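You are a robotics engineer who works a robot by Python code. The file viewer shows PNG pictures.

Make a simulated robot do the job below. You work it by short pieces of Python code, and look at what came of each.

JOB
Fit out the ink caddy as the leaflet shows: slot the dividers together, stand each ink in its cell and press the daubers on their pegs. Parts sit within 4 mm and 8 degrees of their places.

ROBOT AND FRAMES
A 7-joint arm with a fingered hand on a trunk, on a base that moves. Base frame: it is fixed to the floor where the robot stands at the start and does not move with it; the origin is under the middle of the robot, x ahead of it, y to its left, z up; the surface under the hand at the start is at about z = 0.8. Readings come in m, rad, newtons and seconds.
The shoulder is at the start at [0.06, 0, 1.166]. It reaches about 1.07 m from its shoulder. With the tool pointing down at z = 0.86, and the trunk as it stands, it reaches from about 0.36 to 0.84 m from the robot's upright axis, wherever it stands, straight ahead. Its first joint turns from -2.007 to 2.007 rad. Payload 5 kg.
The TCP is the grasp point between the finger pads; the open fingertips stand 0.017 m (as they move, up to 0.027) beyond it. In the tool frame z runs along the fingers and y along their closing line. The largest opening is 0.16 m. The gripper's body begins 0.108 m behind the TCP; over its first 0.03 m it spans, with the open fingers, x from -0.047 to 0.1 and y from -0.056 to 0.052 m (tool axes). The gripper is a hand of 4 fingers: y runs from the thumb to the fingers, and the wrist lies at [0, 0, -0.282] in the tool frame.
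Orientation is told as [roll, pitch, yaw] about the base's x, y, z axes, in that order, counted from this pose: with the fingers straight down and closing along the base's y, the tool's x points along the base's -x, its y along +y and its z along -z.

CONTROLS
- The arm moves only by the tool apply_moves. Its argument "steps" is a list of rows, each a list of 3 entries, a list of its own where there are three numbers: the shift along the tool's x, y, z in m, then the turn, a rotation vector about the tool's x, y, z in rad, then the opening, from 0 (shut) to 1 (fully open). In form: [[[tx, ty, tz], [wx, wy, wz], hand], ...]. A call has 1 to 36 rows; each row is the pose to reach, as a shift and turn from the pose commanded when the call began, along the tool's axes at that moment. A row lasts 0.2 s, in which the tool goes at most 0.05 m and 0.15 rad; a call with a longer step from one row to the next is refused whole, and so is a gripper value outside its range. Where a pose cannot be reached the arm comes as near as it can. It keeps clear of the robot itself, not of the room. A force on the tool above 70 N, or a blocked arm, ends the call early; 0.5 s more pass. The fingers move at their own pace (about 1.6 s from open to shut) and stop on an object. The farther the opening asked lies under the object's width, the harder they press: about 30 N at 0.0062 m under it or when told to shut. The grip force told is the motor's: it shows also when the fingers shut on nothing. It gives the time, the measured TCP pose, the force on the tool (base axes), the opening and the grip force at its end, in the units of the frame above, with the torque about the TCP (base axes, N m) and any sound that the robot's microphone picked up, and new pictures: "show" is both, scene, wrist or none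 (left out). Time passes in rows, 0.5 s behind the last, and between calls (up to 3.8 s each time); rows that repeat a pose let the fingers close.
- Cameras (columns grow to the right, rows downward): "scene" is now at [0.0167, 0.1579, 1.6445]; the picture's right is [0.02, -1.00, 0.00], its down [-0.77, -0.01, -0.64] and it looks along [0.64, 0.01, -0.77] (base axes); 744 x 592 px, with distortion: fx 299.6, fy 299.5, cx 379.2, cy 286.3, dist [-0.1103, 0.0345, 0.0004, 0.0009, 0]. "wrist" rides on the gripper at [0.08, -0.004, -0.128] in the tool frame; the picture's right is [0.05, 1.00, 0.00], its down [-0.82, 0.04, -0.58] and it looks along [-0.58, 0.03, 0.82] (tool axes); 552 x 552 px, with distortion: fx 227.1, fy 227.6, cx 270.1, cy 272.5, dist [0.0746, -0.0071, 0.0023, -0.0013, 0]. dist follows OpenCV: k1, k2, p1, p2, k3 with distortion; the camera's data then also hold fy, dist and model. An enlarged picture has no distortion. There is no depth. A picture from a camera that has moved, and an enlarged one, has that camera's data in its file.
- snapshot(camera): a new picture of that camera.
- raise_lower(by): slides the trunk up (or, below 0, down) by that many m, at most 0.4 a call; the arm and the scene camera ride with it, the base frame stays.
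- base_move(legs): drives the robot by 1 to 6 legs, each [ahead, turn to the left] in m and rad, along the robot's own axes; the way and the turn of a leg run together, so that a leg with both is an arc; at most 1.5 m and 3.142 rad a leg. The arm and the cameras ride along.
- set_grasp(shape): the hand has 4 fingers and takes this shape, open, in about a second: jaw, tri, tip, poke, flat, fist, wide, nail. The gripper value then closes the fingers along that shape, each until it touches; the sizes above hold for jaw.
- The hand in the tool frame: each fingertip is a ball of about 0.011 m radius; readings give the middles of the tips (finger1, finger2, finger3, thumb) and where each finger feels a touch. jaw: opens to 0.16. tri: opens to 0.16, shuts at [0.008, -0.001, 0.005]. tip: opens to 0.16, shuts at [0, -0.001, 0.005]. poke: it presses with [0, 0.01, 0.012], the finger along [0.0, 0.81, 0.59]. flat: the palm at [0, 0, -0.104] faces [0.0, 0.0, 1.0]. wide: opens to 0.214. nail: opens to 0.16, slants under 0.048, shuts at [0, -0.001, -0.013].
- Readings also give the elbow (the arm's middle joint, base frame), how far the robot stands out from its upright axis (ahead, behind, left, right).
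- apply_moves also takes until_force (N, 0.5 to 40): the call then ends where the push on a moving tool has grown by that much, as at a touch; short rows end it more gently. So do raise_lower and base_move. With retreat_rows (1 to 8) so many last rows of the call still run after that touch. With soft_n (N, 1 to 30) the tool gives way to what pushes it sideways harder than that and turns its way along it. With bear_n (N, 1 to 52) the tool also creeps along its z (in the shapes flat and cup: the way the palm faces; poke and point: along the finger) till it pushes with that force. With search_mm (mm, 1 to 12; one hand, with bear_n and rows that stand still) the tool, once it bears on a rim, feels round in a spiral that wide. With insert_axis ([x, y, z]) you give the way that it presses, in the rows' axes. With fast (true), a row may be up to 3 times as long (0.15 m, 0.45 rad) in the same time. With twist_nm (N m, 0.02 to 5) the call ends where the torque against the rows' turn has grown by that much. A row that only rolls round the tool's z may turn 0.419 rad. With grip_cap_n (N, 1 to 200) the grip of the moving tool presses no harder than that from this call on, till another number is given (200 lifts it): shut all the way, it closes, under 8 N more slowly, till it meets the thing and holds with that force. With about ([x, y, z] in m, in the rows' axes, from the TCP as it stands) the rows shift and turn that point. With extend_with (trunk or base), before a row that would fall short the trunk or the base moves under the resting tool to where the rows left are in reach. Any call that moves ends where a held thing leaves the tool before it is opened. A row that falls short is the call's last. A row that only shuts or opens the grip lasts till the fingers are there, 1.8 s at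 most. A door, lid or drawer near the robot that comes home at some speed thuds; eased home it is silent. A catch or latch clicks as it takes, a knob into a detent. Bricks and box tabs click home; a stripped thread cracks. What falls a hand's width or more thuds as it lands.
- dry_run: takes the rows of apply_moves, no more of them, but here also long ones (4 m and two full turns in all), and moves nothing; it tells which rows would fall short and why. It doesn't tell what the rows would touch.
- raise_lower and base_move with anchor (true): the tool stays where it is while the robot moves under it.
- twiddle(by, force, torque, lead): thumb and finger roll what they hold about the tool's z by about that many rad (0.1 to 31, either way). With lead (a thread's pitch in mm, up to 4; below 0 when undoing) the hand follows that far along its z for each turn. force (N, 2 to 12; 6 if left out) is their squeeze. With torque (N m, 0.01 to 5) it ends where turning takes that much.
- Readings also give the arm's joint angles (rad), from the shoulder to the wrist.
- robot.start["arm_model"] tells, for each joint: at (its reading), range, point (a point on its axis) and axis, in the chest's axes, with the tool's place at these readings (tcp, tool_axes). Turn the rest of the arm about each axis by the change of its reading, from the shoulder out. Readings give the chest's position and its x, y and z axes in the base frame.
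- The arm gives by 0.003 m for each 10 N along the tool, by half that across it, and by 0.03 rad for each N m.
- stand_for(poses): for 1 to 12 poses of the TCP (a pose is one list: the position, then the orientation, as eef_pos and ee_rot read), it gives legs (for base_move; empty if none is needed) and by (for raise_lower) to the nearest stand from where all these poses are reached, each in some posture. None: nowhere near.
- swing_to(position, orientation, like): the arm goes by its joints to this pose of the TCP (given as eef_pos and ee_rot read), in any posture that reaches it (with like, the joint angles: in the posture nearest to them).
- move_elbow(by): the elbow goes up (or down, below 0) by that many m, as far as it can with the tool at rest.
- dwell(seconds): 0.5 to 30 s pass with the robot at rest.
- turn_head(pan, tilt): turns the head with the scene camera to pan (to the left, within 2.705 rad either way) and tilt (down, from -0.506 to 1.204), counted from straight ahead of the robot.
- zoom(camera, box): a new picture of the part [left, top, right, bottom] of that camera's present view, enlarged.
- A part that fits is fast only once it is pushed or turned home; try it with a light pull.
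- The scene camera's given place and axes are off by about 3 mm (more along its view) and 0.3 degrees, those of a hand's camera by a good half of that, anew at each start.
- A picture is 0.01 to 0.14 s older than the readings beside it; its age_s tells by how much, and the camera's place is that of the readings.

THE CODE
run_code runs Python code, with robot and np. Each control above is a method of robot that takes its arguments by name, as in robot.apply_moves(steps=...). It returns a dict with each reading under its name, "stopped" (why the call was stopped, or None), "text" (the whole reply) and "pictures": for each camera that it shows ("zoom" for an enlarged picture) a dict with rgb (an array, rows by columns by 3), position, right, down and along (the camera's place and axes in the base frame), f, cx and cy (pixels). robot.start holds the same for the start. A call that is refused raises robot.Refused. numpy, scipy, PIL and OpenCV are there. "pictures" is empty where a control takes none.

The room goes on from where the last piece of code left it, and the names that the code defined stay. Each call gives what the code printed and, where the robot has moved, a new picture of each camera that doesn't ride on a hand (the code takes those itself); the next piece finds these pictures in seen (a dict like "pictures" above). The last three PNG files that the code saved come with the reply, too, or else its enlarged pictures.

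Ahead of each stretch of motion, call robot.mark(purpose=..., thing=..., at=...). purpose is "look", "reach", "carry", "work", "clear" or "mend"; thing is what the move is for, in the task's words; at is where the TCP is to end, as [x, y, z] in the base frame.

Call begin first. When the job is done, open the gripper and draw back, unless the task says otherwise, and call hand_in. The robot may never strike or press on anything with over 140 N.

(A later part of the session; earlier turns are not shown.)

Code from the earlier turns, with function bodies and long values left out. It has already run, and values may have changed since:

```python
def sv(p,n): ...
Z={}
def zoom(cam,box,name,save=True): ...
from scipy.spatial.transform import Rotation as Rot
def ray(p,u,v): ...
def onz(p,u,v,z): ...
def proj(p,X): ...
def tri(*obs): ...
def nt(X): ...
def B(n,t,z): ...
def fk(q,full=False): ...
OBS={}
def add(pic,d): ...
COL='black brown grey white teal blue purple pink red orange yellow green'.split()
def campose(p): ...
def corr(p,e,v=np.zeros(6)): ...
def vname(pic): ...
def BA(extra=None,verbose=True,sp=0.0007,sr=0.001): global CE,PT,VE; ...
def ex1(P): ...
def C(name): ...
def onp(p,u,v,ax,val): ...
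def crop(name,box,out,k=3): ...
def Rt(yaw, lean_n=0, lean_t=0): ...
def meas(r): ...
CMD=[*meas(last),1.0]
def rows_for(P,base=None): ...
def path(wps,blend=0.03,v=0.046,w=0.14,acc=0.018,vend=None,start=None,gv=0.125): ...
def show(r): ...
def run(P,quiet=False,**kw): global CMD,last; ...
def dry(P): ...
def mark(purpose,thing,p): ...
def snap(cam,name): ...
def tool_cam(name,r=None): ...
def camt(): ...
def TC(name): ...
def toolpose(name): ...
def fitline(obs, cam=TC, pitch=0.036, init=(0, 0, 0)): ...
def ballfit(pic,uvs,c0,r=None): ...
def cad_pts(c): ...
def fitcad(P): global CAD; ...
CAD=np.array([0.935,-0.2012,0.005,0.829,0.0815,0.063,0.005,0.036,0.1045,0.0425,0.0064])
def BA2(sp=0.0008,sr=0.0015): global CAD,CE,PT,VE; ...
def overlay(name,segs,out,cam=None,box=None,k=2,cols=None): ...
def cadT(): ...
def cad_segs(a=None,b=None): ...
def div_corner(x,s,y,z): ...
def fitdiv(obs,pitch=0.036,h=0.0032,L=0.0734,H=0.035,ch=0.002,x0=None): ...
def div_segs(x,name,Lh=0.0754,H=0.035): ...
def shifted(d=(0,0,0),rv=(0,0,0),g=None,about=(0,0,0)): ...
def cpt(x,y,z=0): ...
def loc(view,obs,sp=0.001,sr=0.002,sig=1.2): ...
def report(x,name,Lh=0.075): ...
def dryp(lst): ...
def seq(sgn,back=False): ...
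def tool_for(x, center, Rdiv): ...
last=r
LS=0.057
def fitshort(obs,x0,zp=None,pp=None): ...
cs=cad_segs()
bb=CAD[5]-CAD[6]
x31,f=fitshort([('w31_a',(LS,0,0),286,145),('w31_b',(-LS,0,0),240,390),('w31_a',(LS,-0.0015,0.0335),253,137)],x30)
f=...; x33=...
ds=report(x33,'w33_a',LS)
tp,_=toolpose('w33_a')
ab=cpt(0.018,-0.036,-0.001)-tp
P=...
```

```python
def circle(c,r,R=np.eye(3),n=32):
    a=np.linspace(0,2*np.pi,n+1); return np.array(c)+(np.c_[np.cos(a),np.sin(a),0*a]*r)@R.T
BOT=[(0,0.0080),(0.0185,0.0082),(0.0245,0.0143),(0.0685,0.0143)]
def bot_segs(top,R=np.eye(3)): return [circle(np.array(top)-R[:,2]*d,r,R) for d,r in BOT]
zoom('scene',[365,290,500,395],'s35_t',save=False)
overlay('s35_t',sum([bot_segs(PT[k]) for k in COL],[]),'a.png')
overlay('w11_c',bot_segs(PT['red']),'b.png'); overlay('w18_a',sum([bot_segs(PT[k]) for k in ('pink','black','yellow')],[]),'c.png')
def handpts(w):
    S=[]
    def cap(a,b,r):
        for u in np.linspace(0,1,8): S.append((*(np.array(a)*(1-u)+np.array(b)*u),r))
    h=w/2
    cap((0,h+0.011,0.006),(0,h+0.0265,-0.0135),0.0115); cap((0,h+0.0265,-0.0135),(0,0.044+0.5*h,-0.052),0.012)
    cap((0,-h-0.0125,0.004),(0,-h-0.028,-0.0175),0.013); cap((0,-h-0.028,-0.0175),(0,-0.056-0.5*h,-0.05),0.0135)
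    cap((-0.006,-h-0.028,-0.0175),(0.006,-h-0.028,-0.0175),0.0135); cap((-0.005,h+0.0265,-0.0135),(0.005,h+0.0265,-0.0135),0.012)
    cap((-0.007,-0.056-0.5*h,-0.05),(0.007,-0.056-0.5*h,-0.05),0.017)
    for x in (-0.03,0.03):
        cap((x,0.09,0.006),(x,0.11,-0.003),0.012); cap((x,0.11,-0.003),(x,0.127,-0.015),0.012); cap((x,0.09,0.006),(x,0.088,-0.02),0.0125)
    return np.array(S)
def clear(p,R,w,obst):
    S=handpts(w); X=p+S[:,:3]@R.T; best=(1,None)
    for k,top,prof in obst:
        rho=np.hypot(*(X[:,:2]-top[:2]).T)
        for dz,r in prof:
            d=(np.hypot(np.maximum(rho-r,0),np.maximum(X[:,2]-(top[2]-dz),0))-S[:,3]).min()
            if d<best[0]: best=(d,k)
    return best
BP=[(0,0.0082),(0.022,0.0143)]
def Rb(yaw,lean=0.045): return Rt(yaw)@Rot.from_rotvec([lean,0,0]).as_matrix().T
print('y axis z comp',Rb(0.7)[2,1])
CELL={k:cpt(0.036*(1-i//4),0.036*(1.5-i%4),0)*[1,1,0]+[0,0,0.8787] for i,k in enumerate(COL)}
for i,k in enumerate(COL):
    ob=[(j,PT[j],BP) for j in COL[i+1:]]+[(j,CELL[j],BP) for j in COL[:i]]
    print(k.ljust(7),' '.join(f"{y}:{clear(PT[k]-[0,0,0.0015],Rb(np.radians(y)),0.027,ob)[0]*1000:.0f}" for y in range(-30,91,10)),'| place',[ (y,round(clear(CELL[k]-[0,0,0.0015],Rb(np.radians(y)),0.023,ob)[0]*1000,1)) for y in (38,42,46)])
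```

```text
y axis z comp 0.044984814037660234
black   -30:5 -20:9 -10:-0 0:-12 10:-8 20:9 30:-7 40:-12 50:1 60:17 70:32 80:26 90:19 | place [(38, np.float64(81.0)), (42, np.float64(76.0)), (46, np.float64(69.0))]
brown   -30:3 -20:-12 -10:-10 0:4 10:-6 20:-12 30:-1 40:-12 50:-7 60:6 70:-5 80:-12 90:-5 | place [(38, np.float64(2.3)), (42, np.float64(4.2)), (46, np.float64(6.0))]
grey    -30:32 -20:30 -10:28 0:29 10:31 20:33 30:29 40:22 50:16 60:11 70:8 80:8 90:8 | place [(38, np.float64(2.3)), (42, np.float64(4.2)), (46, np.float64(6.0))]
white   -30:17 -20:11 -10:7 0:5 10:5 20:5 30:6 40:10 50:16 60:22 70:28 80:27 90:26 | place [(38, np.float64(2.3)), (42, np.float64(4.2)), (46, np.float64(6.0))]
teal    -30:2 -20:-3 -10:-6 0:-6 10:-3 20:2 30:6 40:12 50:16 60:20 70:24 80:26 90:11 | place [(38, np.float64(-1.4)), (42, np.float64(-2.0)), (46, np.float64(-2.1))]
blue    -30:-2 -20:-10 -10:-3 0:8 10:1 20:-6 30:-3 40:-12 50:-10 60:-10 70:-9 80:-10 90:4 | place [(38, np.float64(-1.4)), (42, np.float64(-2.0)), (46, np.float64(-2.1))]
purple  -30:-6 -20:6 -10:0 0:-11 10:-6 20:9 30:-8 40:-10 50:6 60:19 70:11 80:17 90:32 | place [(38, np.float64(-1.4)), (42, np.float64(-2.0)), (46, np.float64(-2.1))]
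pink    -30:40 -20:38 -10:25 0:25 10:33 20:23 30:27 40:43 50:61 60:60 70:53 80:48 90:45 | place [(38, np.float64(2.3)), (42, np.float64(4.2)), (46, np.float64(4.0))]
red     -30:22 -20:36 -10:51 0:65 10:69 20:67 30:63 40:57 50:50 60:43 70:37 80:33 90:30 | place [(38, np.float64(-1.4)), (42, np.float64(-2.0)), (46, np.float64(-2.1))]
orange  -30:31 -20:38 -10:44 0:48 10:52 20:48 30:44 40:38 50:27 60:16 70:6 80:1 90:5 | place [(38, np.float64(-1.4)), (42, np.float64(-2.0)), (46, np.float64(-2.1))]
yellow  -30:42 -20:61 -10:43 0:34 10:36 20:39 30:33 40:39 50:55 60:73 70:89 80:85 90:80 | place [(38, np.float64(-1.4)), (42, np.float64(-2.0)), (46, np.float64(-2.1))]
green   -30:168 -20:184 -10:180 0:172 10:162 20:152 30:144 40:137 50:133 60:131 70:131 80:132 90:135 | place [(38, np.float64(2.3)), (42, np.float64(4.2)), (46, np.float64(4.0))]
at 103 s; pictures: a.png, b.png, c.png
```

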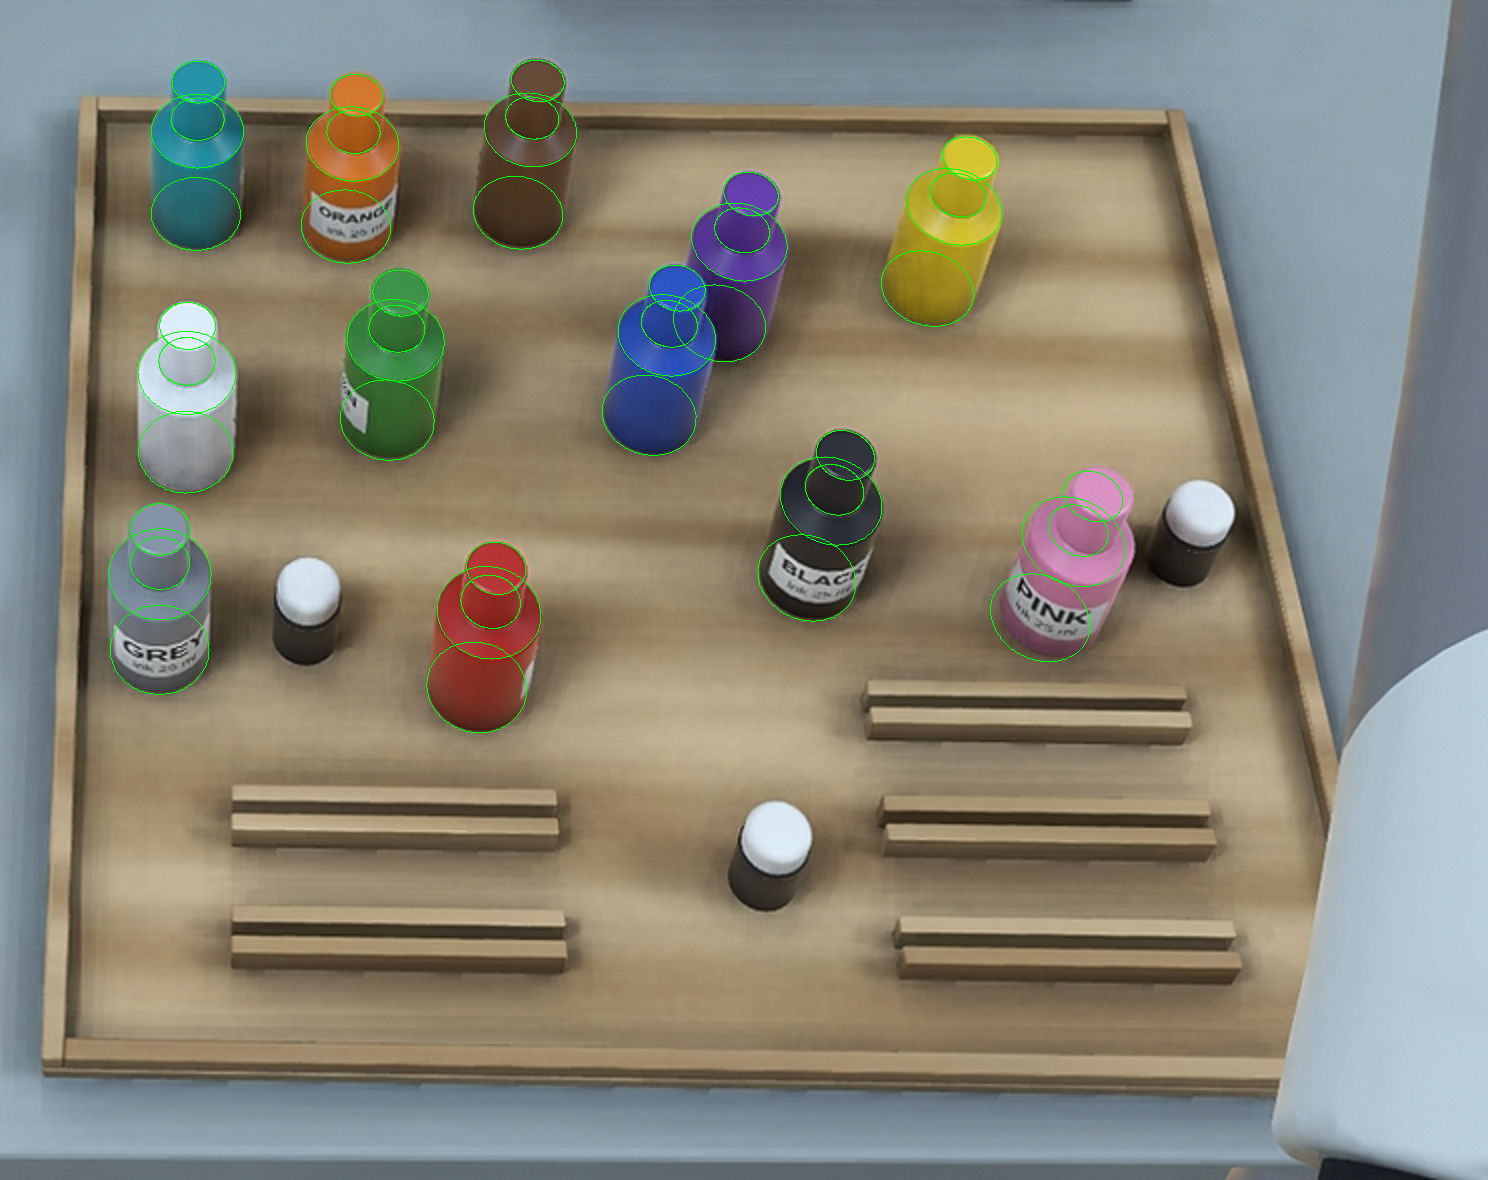

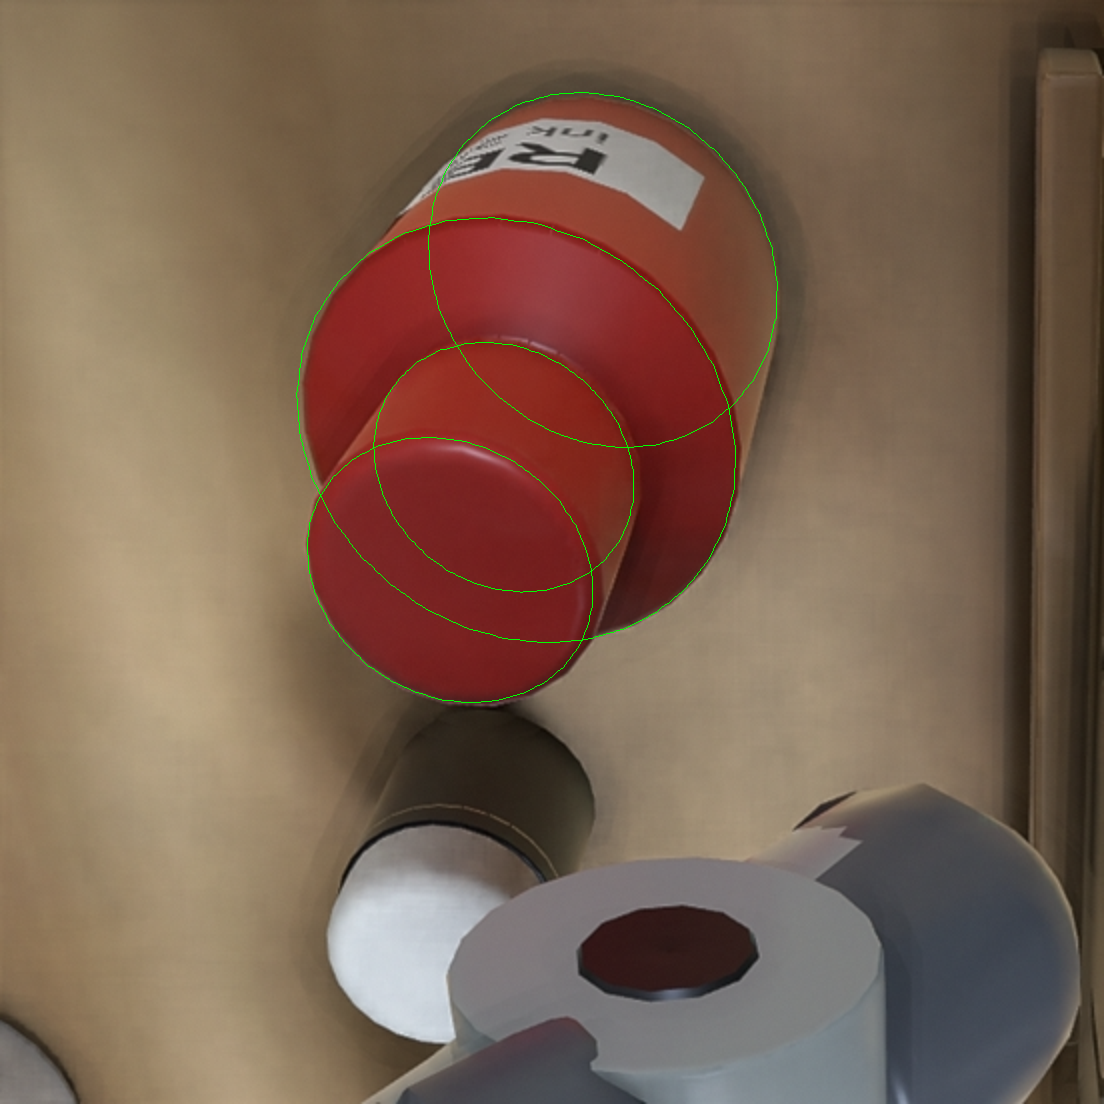

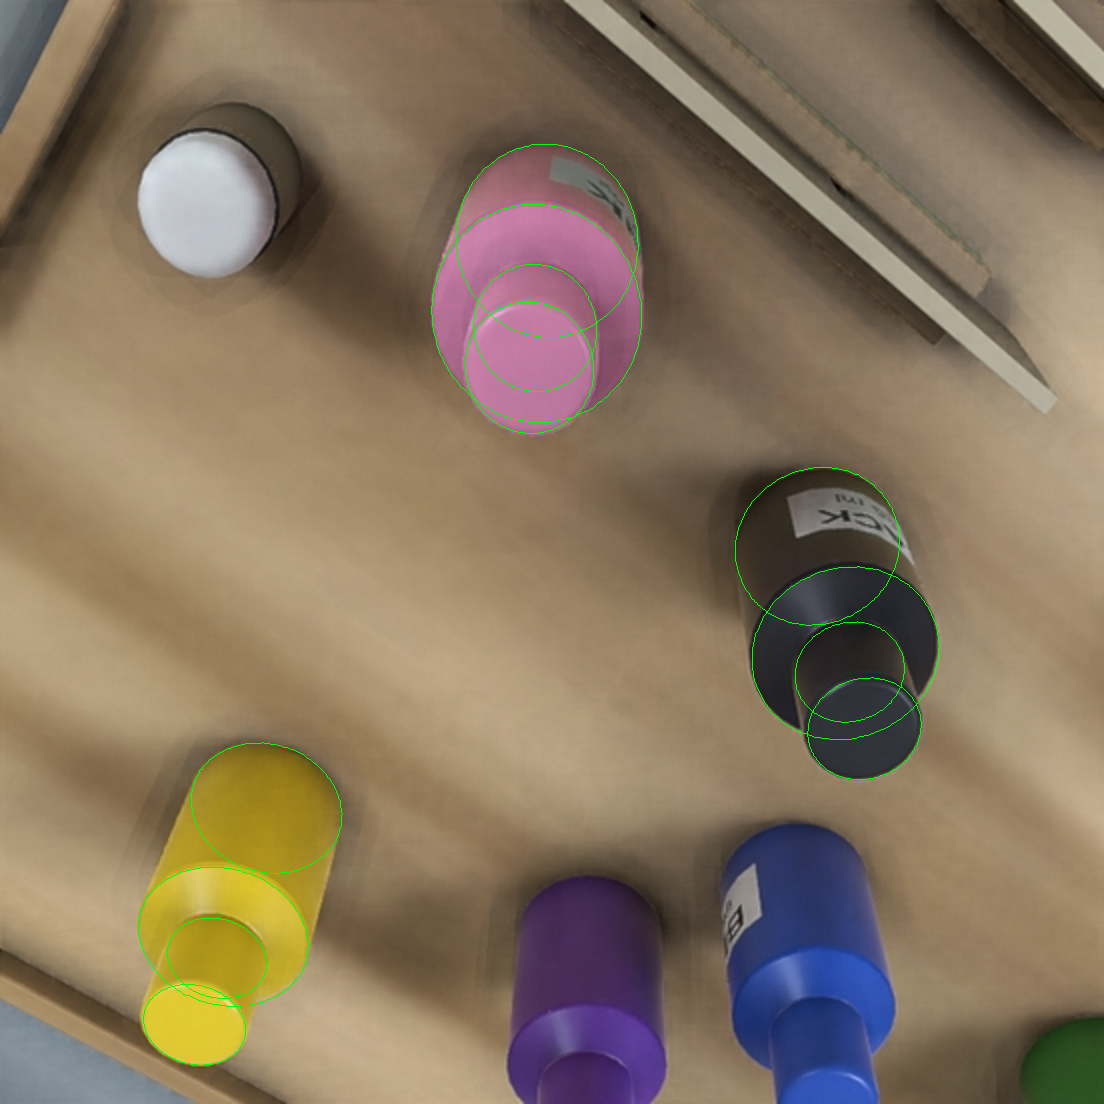

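```python
for k in [k for k in OBS if k[1]=='pink']: del OBS[k]
loc('w29',[('w29_a','S3r',394,64),('w29_b','S3l',253,302)])
print(onz(C('w29_a'),178,388,0.8762), onz(C('s35_t'),550.5,246,0.8762))
PINK=(onz(C('w29_a'),178,388,0.8762)+onz(C('s35_t'),550.5,246,0.8762))/2
POS={k:PT[k].copy() for k in COL}; POS['pink']=PINK
ORD='white grey brown black pink purple blue teal green yellow orange red'.split()
for i,k in enumerate(ORD):
    ob=[(j,POS[j],BP) for j in ORD[i+1:]]+[(j,CELL[j],BP) for j in ORD[:i]]
    print(k.ljust(7),' '.join(f"{y}:{clear(POS[k]-[0,0,0.0015],Rb(np.radians(y),0.025),0.027,ob)[0]*1000:.0f}" for y in range(-40,96,5)),'| place',[ (y,float(round(clear(CELL[k]-[0,0,0.0015],Rb(np.radians(y),0.025),0.021,ob)[0]*1000,1))) for y in (42,45,48)])
```

```text
view corr [-0.6453 -0.2173  1.0642  0.2834  0.4622 -0.3905] res [ 0.3779 -0.3046 -0.23    0.4634]
[ 0.6308 -0.2524  0.8762] [ 0.6305 -0.2519  0.8762]
white   -40:24 -35:21 -30:18 -25:15 -20:12 -15:10 -10:8 -5:7 0:6 5:6 10:6 15:6 20:6 25:6 30:7 35:9 40:11 45:13 50:14 55:11 60:8 65:7 70:8 75:10 80:11 85:11 90:11 95:9 | place [(42, 93.9), (45, 94.9), (48, 96.6)]
grey    -40:37 -35:35 -30:33 -25:31 -20:31 -15:30 -10:29 -5:29 0:30 5:30 10:31 15:32 20:34 25:36 30:39 35:40 40:40 45:40 50:39 55:39 60:40 65:41 70:43 75:45 80:47 85:49 90:52 95:55 | place [(42, 2.7), (45, 4.1), (48, 5.4)]
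brown   -40:14 -35:11 -30:3 -25:-5 -20:-12 -15:-12 -10:-10 -5:-1 0:3 5:3 10:-6 15:-12 20:-12 25:-8 30:-1 35:-8 40:-12 45:-12 50:-7 55:1 60:9 65:2 70:-5 75:-12 80:-12 85:-10 90:-5 95:-9 | place [(42, 2.7), (45, 4.1), (48, 5.4)]
black   -40:-2 -35:-2 -30:3 -25:8 -20:9 -15:2 -10:-2 -5:-5 0:-12 5:-12 10:-9 15:-0 20:9 25:2 30:-7 35:-12 40:-12 45:-7 50:1 55:9 60:17 65:24 70:31 75:29 80:26 85:23 90:20 95:17 | place [(42, 2.7), (45, 4.1), (48, 5.4)]
pink    -40:-1 -35:-3 -30:-1 -25:4 -20:-3 -15:-4 -10:-1 -5:7 0:16 5:25 10:31 15:28 20:24 25:24 30:28 35:35 40:43 45:53 50:62 55:65 60:62 65:58 70:54 75:52 80:49 85:48 90:47 95:47 | place [(42, 5.7), (45, 4.4), (48, 3.1)]
purple  -40:-2 -35:-8 -30:-8 -25:-3 -20:6 -15:8 -10:-1 -5:-7 0:-12 5:-12 10:-7 15:2 20:4 25:-0 30:-9 35:-12 40:-11 45:-7 50:-8 55:-8 60:-8 65:-6 70:-5 75:-2 80:0 85:3 90:5 95:8 | place [(42, -0.6), (45, -0.8), (48, -0.7)]
blue    -40:5 -35:6 -30:-3 -25:-10 -20:-12 -15:-7 -10:-3 -5:2 0:8 5:7 10:1 15:-4 20:-6 25:-5 30:-0 35:-8 40:-12 45:-12 50:-5 55:4 60:7 65:-3 70:-11 75:-12 80:-10 85:-1 90:6 95:14 | place [(42, -0.6), (45, -0.8), (48, -0.7)]
teal    -40:7 -35:4 -30:2 -25:-0 -20:-3 -15:-4 -10:-5 -5:-5 0:-5 5:-4 10:-3 15:-0 20:2 25:4 30:7 35:9 40:12 45:15 50:17 55:19 60:21 65:23 70:25 75:26 80:25 85:18 90:11 95:3 | place [(42, -0.6), (45, -0.8), (48, -0.7)]
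green   -40:18 -35:23 -30:29 -25:35 -20:40 -15:43 -10:45 -5:47 0:49 5:51 10:51 15:49 20:47 25:45 30:43 35:40 40:37 45:33 50:30 55:27 60:20 65:13 70:5 75:-3 80:-11 85:-12 90:-12 95:-6 | place [(42, 5.7), (45, 4.4), (48, 3.1)]
yellow  -40:58 -35:49 -30:42 -25:38 -20:36 -15:38 -10:42 -5:44 0:39 5:36 10:37 15:40 20:46 25:54 30:56 35:57 40:61 45:63 50:58 55:56 60:56 65:59 70:64 75:72 80:72 85:72 90:72 95:73 | place [(42, -0.6), (45, -0.8), (48, -0.7)]
orange  -40:99 -35:104 -30:108 -25:113 -20:118 -15:122 -10:125 -5:128 0:132 5:135 10:130 15:126 20:121 25:115 30:107 35:98 40:90 45:82 50:75 55:68 60:59 65:51 70:41 75:32 80:24 85:20 90:19 95:22 | place [(42, -0.6), (45, -0.8), (48, -0.7)]
red     -40:227 -35:234 -30:242 -25:251 -20:259 -15:267 -10:269 -5:265 0:260 5:255 10:249 15:245 20:240 25:236 30:232 35:228 40:225 45:222 50:220 55:219 60:218 65:218 70:218 75:218 80:218 85:218 90:219 95:221 | place [(42, -0.6), (45, -0.8), (48, -0.7)]
at 103 s; pictures: none, as the robot has not moved
```

```python
from scipy.ndimage import gaussian_filter, map_coordinates
from scipy.optimize import minimize
YAW=dict(white=48,grey=45,brown=60,black=68,pink=45,purple=-16,blue=2,teal=48,green=42,yellow=45,orange=45,red=45)
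LEAN=0.025
def grads(name,s=1.3):
    im=np.sqrt(Z[name]['rgb'].astype(float)/255)
    return [gaussian_filter(im,(s,s,0),order=o) for o in ((0,1,0),(1,0,0))]
def escore(G,q,X,T,clip):
    uv=proj(q,X); t=proj(q,X+T*1e-4)-uv; t/=np.linalg.norm(t,axis=1)[:,None]+1e-12; n=np.c_[-t[:,1],t[:,0]]
    g=np.array([map_coordinates(G[0][...,c],[uv[:,1],uv[:,0]],order=1)*n[:,0]+map_coordinates(G[1][...,c],[uv[:,1],uv[:,0]],order=1)*n[:,1] for c in range(3)])
    return np.tanh(np.linalg.norm(g,axis=0)/clip).mean()
def rev_samples(top,ax,o,rings,sides):
    v=o-top; e1=v-(v@ax)*ax; D=np.linalg.norm(e1); e1/=D; e2=np.cross(ax,e1); X=[];T=[]
    for d,r,a0,a1,n in rings:
        a=np.linspace(a0,a1,n); X.append(top-ax*d+r*(np.outer(np.cos(a),e1)+np.outer(np.sin(a),e2))); T.append(np.outer(-np.sin(a),e1)+np.outer(np.cos(a),e2))
    for d0,d1,r,n in sides:
        a=np.arccos(min(r/D,1))
        for s in (-1,1):
            X.append(top-np.outer(np.linspace(d0,d1,n),ax)+r*(np.cos(a)*e1+s*np.sin(a)*e2)); T.append(np.tile(ax,(n,1)))
    return np.concatenate(X),np.concatenate(T)
BR=([(0.0004,0.0081,1.6,4.68,30),(0.019,0.0083,-1.2,1.2,12),(0.0248,0.0142,-2.0,2.0,36),(0.0682,0.0141,-1.35,1.35,36)],[(0.026,0.067,0.0142,22),(0.002,0.017,0.0082,8)])
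def fit_rev(name,q,top0,ax0,model=BR,span=0.006,tilt=False,dz=False):
    top0=np.array(top0,float); ax0=np.array(ax0,float); e1=np.cross(ax0,[0,1,0]); e1/=np.linalg.norm(e1); e2=np.cross(ax0,e1)
    def pose(x):
        ax=ax0+(x[2]*e1+x[3]*e2)/0.065; ax/=np.linalg.norm(ax); return top0+x[0]*e1+x[1]*e2+x[4]*ax0,ax
    def sc(x,G,c): return -escore(G,q,*rev_samples(*pose(x),q['position'],*model),c)
    G=grads(name,3); g=np.arange(-span,span+1e-6,0.001)
    best=min(((sc([a,b,0,0,0],G,0.012),a,b) for a in g for b in g)); x=np.array([best[1],best[2],0,0,0.])
    if tilt:
        g2=np.arange(-0.004,0.0041,0.001); b2=min(((sc([x[0]+a*k,x[1]+b*k,a,b,0],G,0.012),a,b,k) for a in g2 for b in g2 for k in (0,0.7))); x[:4]=[x[0]+b2[1]*b2[3],x[1]+b2[2]*b2[3],b2[1],b2[2]]
    idx=[0,1]+([2,3] if tilt else [])+([4] if dz else [])
    for s,c in ((3,0.012),(1.3,0.025)):
        G=grads(name,s)
        def f(y):
            z=x.copy(); z[idx]=y/1000; return sc(z,G,c)+0.004*(z[4]*1000)**2
        y0=x[idx]*1000; r=minimize(f,y0,method='Nelder-Mead',options=dict(initial_simplex=np.vstack([y0,y0+0.5*np.eye(len(idx))]),xatol=0.02,fatol=1e-4)); x[idx]=r.x/1000
    return (*pose(x),-r.fun)
def rev_draw(top,ax,q,model=BR):
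    X,_=rev_samples(top,ax,q['position'],*model); out=[];i=0
    for n in [m[4] for m in model[0]]+[m[3] for m in model[1] for _ in (0,1)]: out.append(X[i:i+n]); i+=n
    return out
NV=[40]
def newview():
    NV[0]+=1; return f'w{NV[0]}'
GR=0.0015
def approach(k,first=None):
    Rk=Rb(np.radians(YAW[k]),LEAN); h=POS[k]+[0,0,0.024]; p0=CMD[0].copy(); Rn=CMD[1].copy(); g0=CMD[2]
    mark('reach',k+' ink',h)
    P=path([(p0+[0,0,0.022],Rn,g0,0.02),(np.r_[p0[:2],0.945],Rn,g0),(np.r_[h[:2],0.945],Rk,0.175),(h,Rk,0.175,0.03)],blend=0.028,w=0.145)
    r=run(P); look_pick(k)
def look_pick(k):
    global REL
    v=newview(); nm=v+'_a'; zoom('wrist',[205,130,345,300],nm,save=False)
    q=C(nm); top,ax,s=fit_rev(nm,q,POS[k],[0,0,1]); tp,tR=toolpose(nm)
    REL=top-tp; print(k,'seen-map(mm)',(top-POS[k])*1000,'score',round(s,2),'rel',REL*1000)
    overlay(nm,rev_draw(top,ax,q),'pick.png',k=1)
approach('white')
```

```text
t=105.8 stop=None pos=[ 0.6812 -0.0003  0.8984] d_cmd(mm)=[ 0.1578 -0.2749 -1.7557] drot(mrad)=[-1.2653 -2.8981 -0.7595] F=[ 0.5799 -0.4402 -1.    ] T=[-0.0223 -0.0021  0.02  ] w=0.0293 gf=0.1
    fingertips: [[0.0296, 0.125, -0.0152], [-0.0004, 0.0248, 0.006], [-0.0292, 0.1246, -0.0154], [-0.0001, -0.0267, 0.0046]] | joint angles: [0.321, 0.71, 0.782, 1.963, -0.925, 0.895, -1.782] | joints allow a turn about the tool's z of: [6.283, -1.396] | trunk travel left (down, up): [-0.775, 0.215]
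white seen-map(mm) [ 1.0859 -0.2877  0.    ] score 0.84 rel [  2.2502   1.2385 -23.2372]
at 106 s; pictures: scene, pick.png
```

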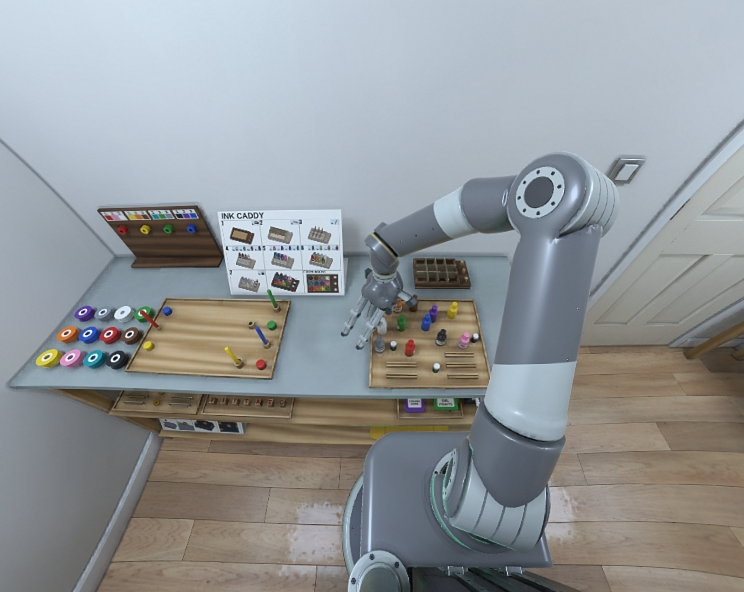

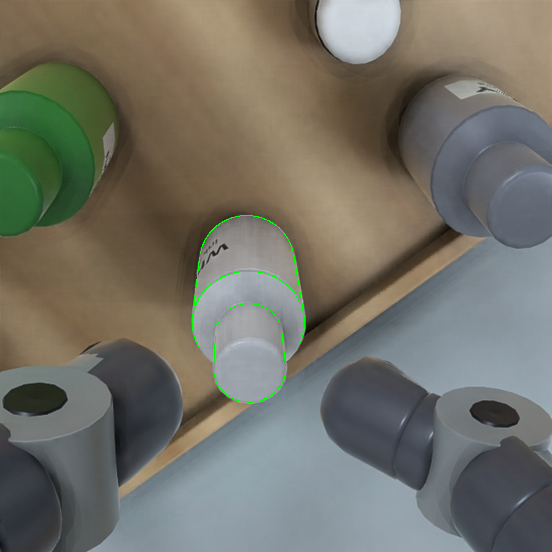

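```python
def grasp(k,cap=14):
    g=shifted(REL+[0,0,-GR]); mark('reach',k+' ink',g[0])
    P=[shifted(REL*[u,u,0]+[0,0,(REL[2]-GR)*w]) for u,w in ((0.6,0.15),(1,0.45),(1,0.78),(1,0.96),(1,1))]+[(g[0],g[1],0.0)]
    r=run(P,grip_cap_n=cap); return look_held(k)
def look_held(k,save='held.png'):
    global HELD
    v=newview(); nm=v+'_a'; zoom('wrist',[205,150,345,300],nm,save=False)
    q=TC(nm); top,ax,s=fit_rev(nm,q,[0,0,-GR],[0,-LEAN,-1.0],span=0.003,tilt=True,dz=True)
    HELD=(top,ax); print(k,'in hand top',top*1000,'axis',ax,'bottom',(top-ax*0.0685)*1000,'score',round(s,2))
    overlay(nm,rev_draw(top,ax,q),save,cam=q,k=1); return nm
print(CMD[1].T@[0,0,1])
grasp('white')
```

```text
[ 0.      0.025  -0.9997]
t=108.5 stop=None pos=[ 0.6836 -0.0011  0.8749] d_cmd(mm)=[ 0.2737 -2.3266 -0.5184] drot(mrad)=[-0.5225 -3.5675 -0.761 ] F=[-0.264   0.4246  0.6   ] T=[ 0.015  -0.0166  0.02  ] w=0.0149 gf=14.4
    fingertips: [[0.0299, 0.1122, -0.0054], [0.0006, 0.0146, 0.0057], [-0.0291, 0.1125, -0.0051], [0.0, -0.0195, 0.003]] | touch: [-, [0.0003, 0.007, 0.0052], -, [-0.0005, -0.0092, 0.0025]] | joint angles: [0.295, 0.752, 0.745, 1.958, -0.951, 0.853, -1.747] | joints allow a turn about the tool's z of: [6.283, -1.396] | trunk travel left (down, up): [-0.775, 0.215]
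white in hand top [-1.402  -1.2976 -1.3637] axis [-0.016   0.031  -0.9994] bottom [-0.3035 -3.4215 67.0946] score 0.74
at 108 s; pictures: scene, held.png
```

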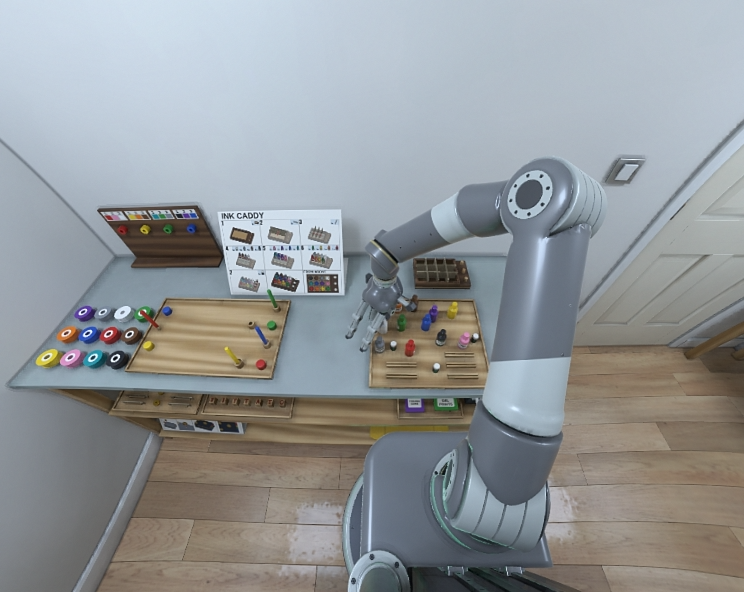

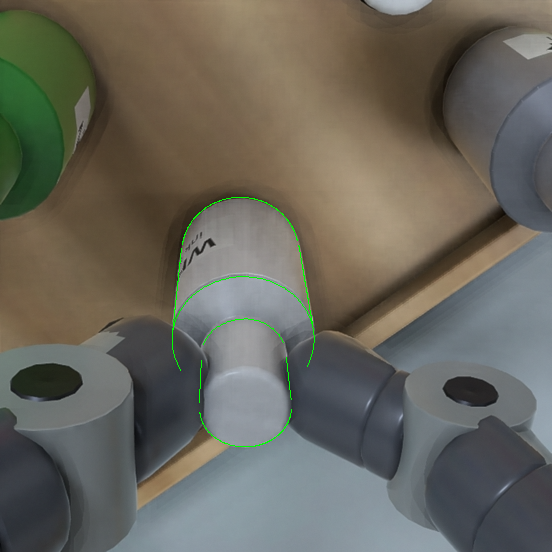

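```python
def look_held(k,save='held.png',box=[205,150,345,300]):
    global HELD
    v=newview(); nm=v+'_a'; zoom('wrist',box,nm,save=False)
    q=TC(nm); top,ax,s=fit_rev(nm,q,[0,0,-GR],[0,LEAN,-1.0],span=0.003,tilt=True,dz=True)
    HELD=(top,ax); print(k,'in hand top',top*1000,'axis',ax,'bottom',(top-ax*0.0685)*1000,'score',round(s,2))
    if save: overlay(nm,rev_draw(top,ax,q),save,cam=q,k=1)
    return nm
ZT=0.0111
def grid_lines():
    L=[]
    for c in (-0.0176,0.0180):
        for e in (-0.0015,0.0015): L.append((cpt(c+e,-0.073,ZT),cpt(c+e,0.073,ZT)))
    for c in (-0.0359,0.0002,0.0362):
        for e in (-0.0015,0.0015): L.append((cpt(-0.056,c+e,ZT),cpt(0.056,c+e,ZT)))
    A,Bn=CAD[4],CAD[5]
    L+=[(cpt(-Bn,-A),cpt(-Bn,A)),(cpt(Bn,-A),cpt(Bn,A)),(cpt(-Bn,A),cpt(Bn,A))]
    return L
def fit_grid(nm):
    L=grid_lines(); X=np.concatenate([np.linspace(a,b,50) for a,b in L]); T=np.concatenate([np.tile((b-a)/np.linalg.norm(b-a),(50,1)) for a,b in L])
    v0=np.array([-0.0007,0.00085,0.0002,0.0005,0.0005,0]); x=np.zeros(3)
    for s,c in ((2.0,0.02),(1.0,0.04)):
        G=grads(nm,s)
        def f(y): return -escore(G,corr(Z[nm],CE['w'],v0+np.r_[y/1000,0,0,0]),X,T,c)+0.002*(y[0]**2+y[1]**2)+0.006*y[2]**2
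        if s>1.5: x=min((np.array([a,b,0]) for a in np.arange(-2,2.1,0.5) for b in np.arange(-2,2.1,0.5)),key=f)
        r=minimize(f,x,method='Nelder-Mead',options=dict(initial_simplex=np.vstack([x,x+0.3*np.eye(3)]),xatol=0.02,fatol=1e-4)); x=r.x
    VE[vname(nm)]=v0+np.r_[x/1000,0,0,0]; print('grid corr(mm)',x,'score',round(-r.fun,2))
def look_place(k):
    global ERR,TILT,ZB
    nm=look_held(k,None); n2=vname(nm)+'_g'; zoom('wrist',[140,70,410,340],n2,save=False); fit_grid(n2)
    tp,tR=toolpose(nm); top=tp+tR@HELD[0]; ax=tR@HELD[1]; bot=top-ax*0.0685
    ERR=(CELL[k]-bot)*[1,1,0]; TILT=np.cross(ax,[0,0,1]); ZB=bot[2]
    print('bottom->cell(mm)',ERR*1000,'tilt fix',TILT,'bottom z',round(ZB,4))
    segs=[list(l) for l in grid_lines()]; rd=rev_draw(top,ax,C(n2))
    overlay(n2,segs+rd+[circle(np.r_[CELL[k][:2],0.8455],0.0143)],'place.png',k=2,cols=[(0,255,0)]*len(segs)+[(255,0,0)]*len(rd)+[(0,200,255)])
def carry(k,yaw=45):
    Rk=Rb(np.radians(yaw),LEAN); p0=CMD[0].copy(); R1=CMD[1].copy()
    h=np.r_[CELL[k][:2],0.8535]-Rk@(HELD[0]-HELD[1]*0.0685)
    mark('carry',k+' ink',h-[0,0,0.0435])
    P=path([(p0+[0,0,0.015],R1,0,0.018),(np.r_[p0[:2],0.972],R1,0),(np.r_[h[:2],0.972],Rk,0),(h,Rk,0,0.03)],blend=0.026,w=0.145)
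    r=run(P); look_place(k)
CELL={k:cpt(0.0358*(1-i//4),0.0358*(1.5-i%4),0)*[1,1,0]+[0,0,0.8787] for i,k in enumerate(COL)}
carry('white')
```

```text
t=111.9 stop=None pos=[ 0.9629 -0.2496  0.9216] d_cmd(mm)=[-0.6449  0.1071  0.9409] drot(mrad)=[-3.5142 -4.9649  8.5988] F=[ 0.5283  1.0821 -0.3   ] T=[ 0.0352  0.0078 -0.01  ] w=0.0138 gf=14.3
    fingertips: [[0.0305, 0.0951, 0.0045], [0.0006, 0.0146, 0.0057], [-0.0299, 0.0959, 0.0055], [0.0, -0.0195, 0.003]] | touch: [-, [-0.0002, 0.0081, 0.0062], -, [-0.0008, -0.0086, 0.0039]] | joint angles: [0.304, 1.244, 0.579, 0.653, -1.028, 1.618, -2.81] | joints allow a turn about the tool's z of: [6.109, -0.175] | trunk travel left (down, up): [-0.775, 0.215]
white in hand top [-1.6972 -1.3514 -1.3053] axis [-0.0202  0.0277 -0.9994] bottom [-0.312  -3.2509 67.1544] score 0.72
grid corr(mm) [ 0.1332  0.7321 -0.6657] score 0.7
bottom->cell(mm) [1.4582 0.9545 0.    ] tilt fix [ 0.0177 -0.0071  0.    ] bottom z 0.8542
at 112 s; pictures: scene, place.png
```

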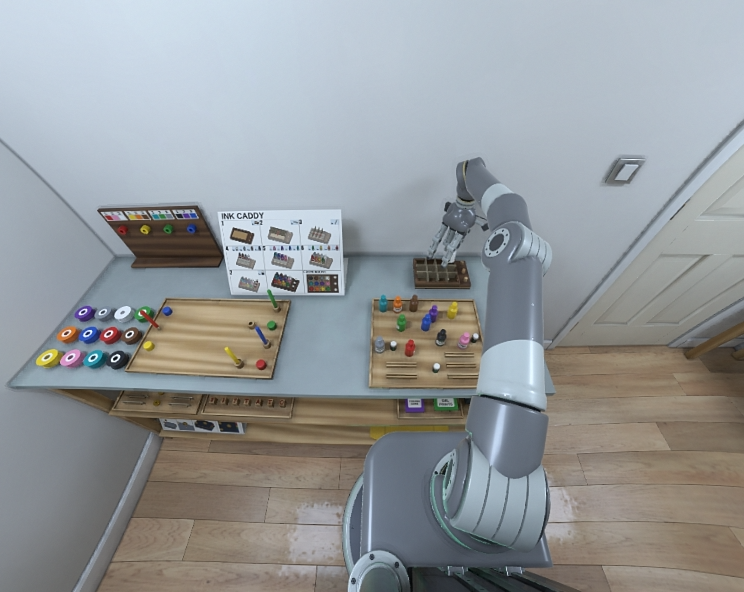

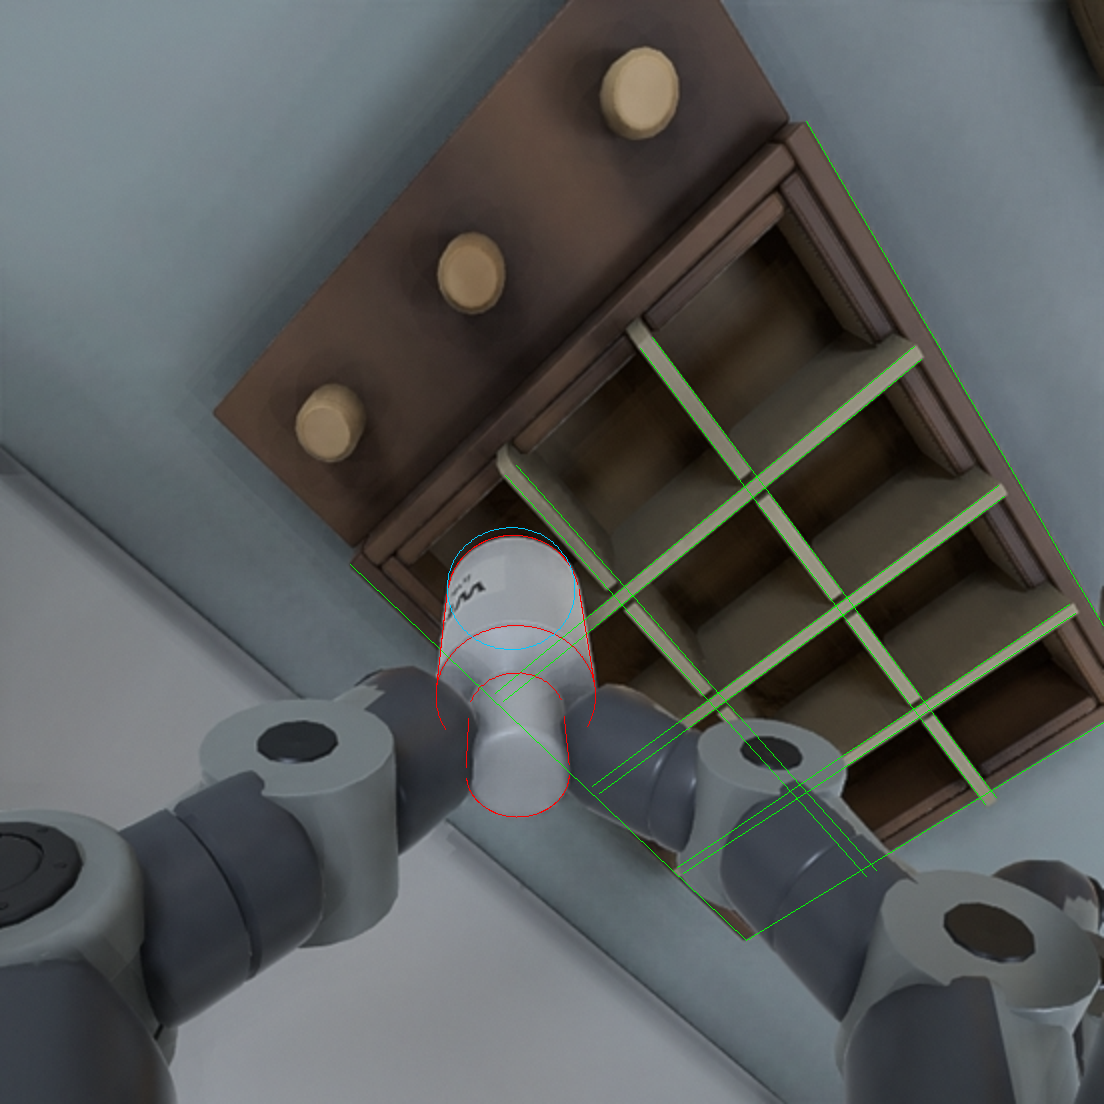

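```python
FLOOR=0.8100
def lower(k):
    D=ZB-FLOOR; mark('carry',k+' ink',CMD[0]+ERR-[0,0,D])
    zs=[(0.7,0.001),(1,0.004)]+[(1,z) for z in np.linspace(0.004,D-0.003,9)[1:]]+[(1,D-0.001),(1,D+0.0005),(1,D+0.002),(1,D+0.0035)]
    z0=CMD[0][2]; m0=meas(last)[0][2]
    r=run([shifted(ERR*u-[0,0,z]) for u,z in zs],until_force=3)
    went=m0-meas(r)[0][2]; print('went',round(went*1000,1),'of',round(D*1000,1)); return abs(went-D)<0.003
ok=lower('white'); print(ok)
nm=look_held('white',box=[190,130,360,300])
zoom('scene',[410,225,480,295],'s_c')
```

```text
t=115.3 stop=stopped in row 14: the force on the tool changed by as much as was asked; the commanded pose now lies on the row's line, as far along as the tool got pos=[ 0.9663 -0.25    0.8776] d_cmd(mm)=[0. 0. 0.] drot(mrad)=[0. 0. 0.] F=[-0.0881 -0.5022  1.6   ] T=[0.0388 0.0171 0.03  ] w=0.0138 gf=14.2
    fingertips: [[0.0305, 0.0951, 0.0045], [0.0006, 0.0146, 0.0057], [-0.0299, 0.0959, 0.0055], [0.0, -0.0195, 0.003]] | touch: [-, [0.0008, 0.0078, 0.0054], -, [-0.0011, -0.0084, 0.0042]] | joint angles: [0.297, 1.309, 0.571, 0.632, -1.016, 1.557, -2.786] | joints allow a turn about the tool's z of: [5.934, -0.175] | trunk travel left (down, up): [-0.775, 0.215] | stopped in row 14: the force on the tool changed by as much as was asked; the commanded pose now lies on the row's line, as far along as the tool got
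went 44.0 of 44.2
True
white in hand top [-0.6209 -1.4498 -1.7753] axis [ 0.018   0.0141 -0.9997] bottom [-1.8548 -2.4146 66.7068] score 0.67
at 115 s; pictures: scene, held.png, s_c.png
```

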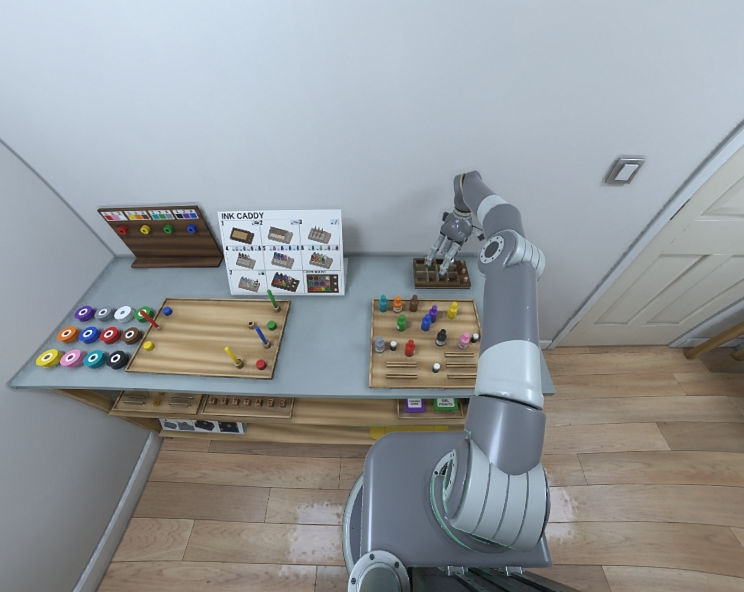

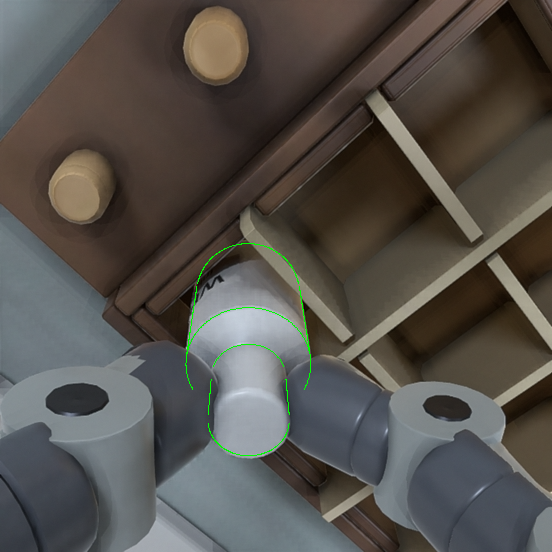

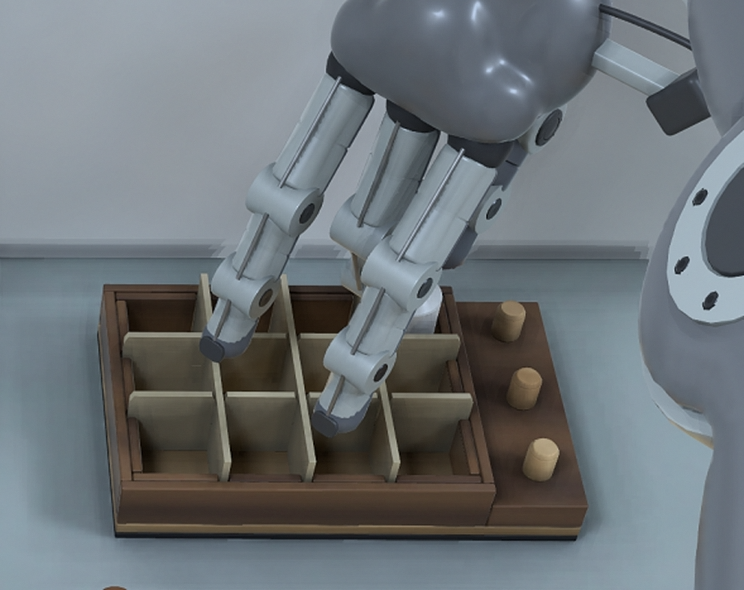

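```python
def release(k,g=0.145):
    mark('clear',k+' ink',CMD[0]); r=run([shifted(g=g)],quiet=True); print('released',r['width'],r['finger_force'],r.get('touch'))
release('white'); approach('grey')
zoom('scene',[405,240,480,296],'s_c')
```

```text
released 0.0234 0.1 None
t=120.1 stop=None pos=[0.612  0.0083 0.8998] d_cmd(mm)=[-2.8168  1.4229 -0.3178] drot(mrad)=[ 4.9555  2.108  -5.3932] F=[-0.6937  0.6991  0.3   ] T=[-0.0016 -0.0316 -0.01  ] w=0.0271 gf=0.1
    fingertips: [[0.0308, 0.1238, -0.0141], [0.0001, 0.0239, 0.0055], [-0.0297, 0.124, -0.016], [-0.0003, -0.0257, 0.0036]] | joint angles: [0.293, 0.586, 0.771, 2.157, -0.834, 0.757, -1.625] | joints allow a turn about the tool's z of: [6.283, -1.571] | trunk travel left (down, up): [-0.775, 0.215]
grey seen-map(mm) [1.1495 0.5854 0.    ] score 0.76 rel [  3.3709  -1.0025 -23.9014]
at 120 s; pictures: scene, pick.png, s_c.png
```

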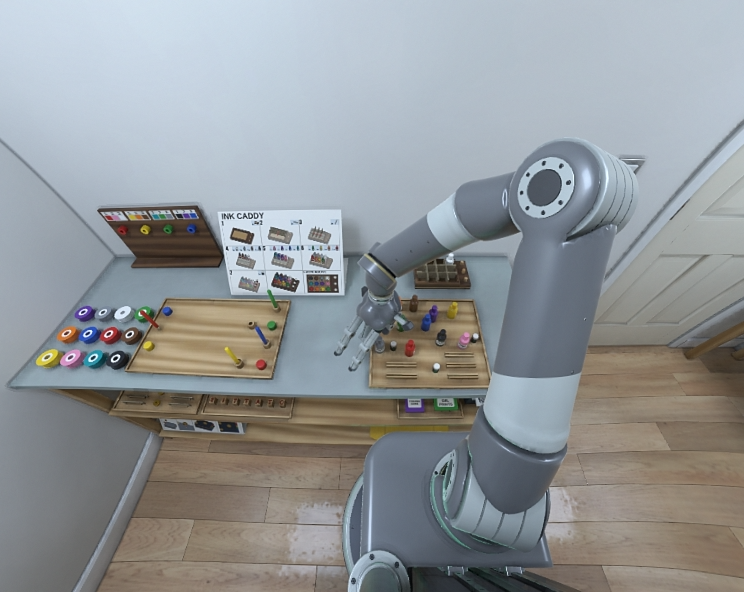

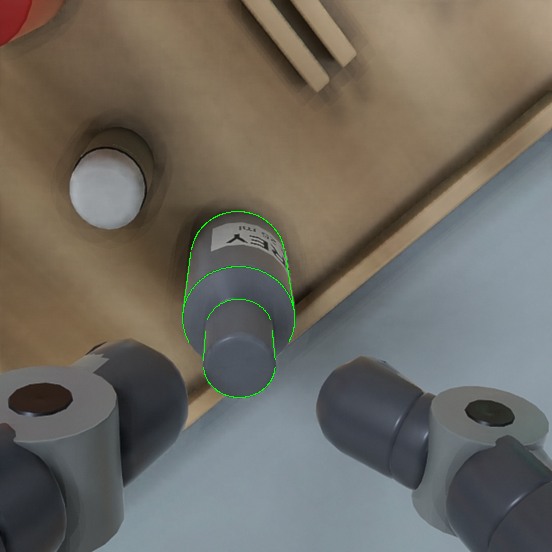

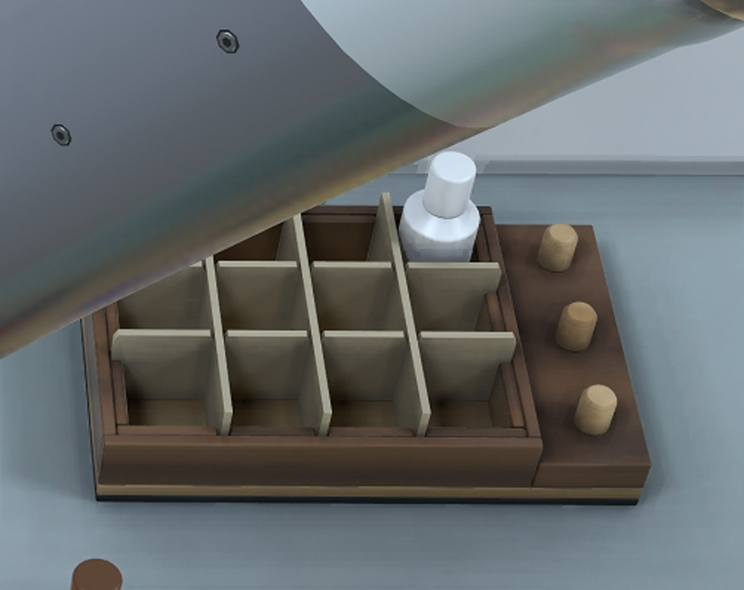

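```python
def take(k):
    grasp(k)
    assert 0.011<last['width']<0.018 and np.abs(HELD[0][:2]).max()<0.0045, 'check grip'
    carry(k)
take('grey')
```

```text
t=122.7 stop=None pos=[0.618  0.0085 0.8767] d_cmd(mm)=[-0.1918  2.6681  1.9836] drot(mrad)=[ 1.408  -2.8315 -4.3997] F=[ 0.1864 -0.0725  0.3   ] T=[ 0.015  -0.0166  0.02  ] w=0.015 gf=14.5
    fingertips: [[0.0299, 0.1104, -0.0038], [-0.0004, 0.0161, 0.0046], [-0.0295, 0.111, -0.004], [0.0001, -0.0186, 0.0027]] | touch: [-, [0.0006, 0.0068, 0.0052], -, [0.0025, -0.0089, 0.0035]] | joint angles: [0.253, 0.637, 0.719, 2.143, -0.876, 0.716, -1.583] | joints allow a turn about the tool's z of: [6.283, -1.571] | trunk travel left (down, up): [-0.775, 0.215]
grey in hand top [ 4.1571 -2.1565 -2.1129] axis [ 0.0157  0.0001 -0.9999] bottom [ 3.0824 -2.1652 66.3787] score 0.76
t=126.2 stop=None pos=[ 0.9679 -0.2134  0.9176] d_cmd(mm)=[ 1.2804 -1.0444 -2.3121] drot(mrad)=[ 3.5402  2.1135 -4.3962] F=[ 0.0778  1.5792 -0.5   ] T=[-0.0295 -0.0207 -0.02  ] w=0.0149 gf=14.1
    fingertips: [[0.0305, 0.0961, 0.0036], [-0.0004, 0.0161, 0.0046], [-0.03, 0.0981, 0.0032], [0.0001, -0.0186, 0.0027]] | touch: [-, [0.0, 0.0071, 0.0048], -, [0.0017, -0.0093, 0.003]] | joint angles: [0.246, 1.257, 0.559, 0.625, -1.009, 1.632, -2.772] | joints allow a turn about the tool's z of: [5.934, -0.175] | trunk travel left (down, up): [-0.775, 0.215]
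grey in hand top [ 3.7203 -2.1422 -1.9717] axis [ 0.0088  0.0075 -0.9999] bottom [ 3.1158 -2.6541 66.5237] score 0.78
grid corr(mm) [ 0.3686  0.122  -0.187 ] score 0.8
bottom->cell(mm) [-0.3398  1.7109  0.    ] tilt fix [-0.0236 -0.0084  0.    ] bottom z 0.8522
at 126 s; pictures: scene, held.png, place.png
```

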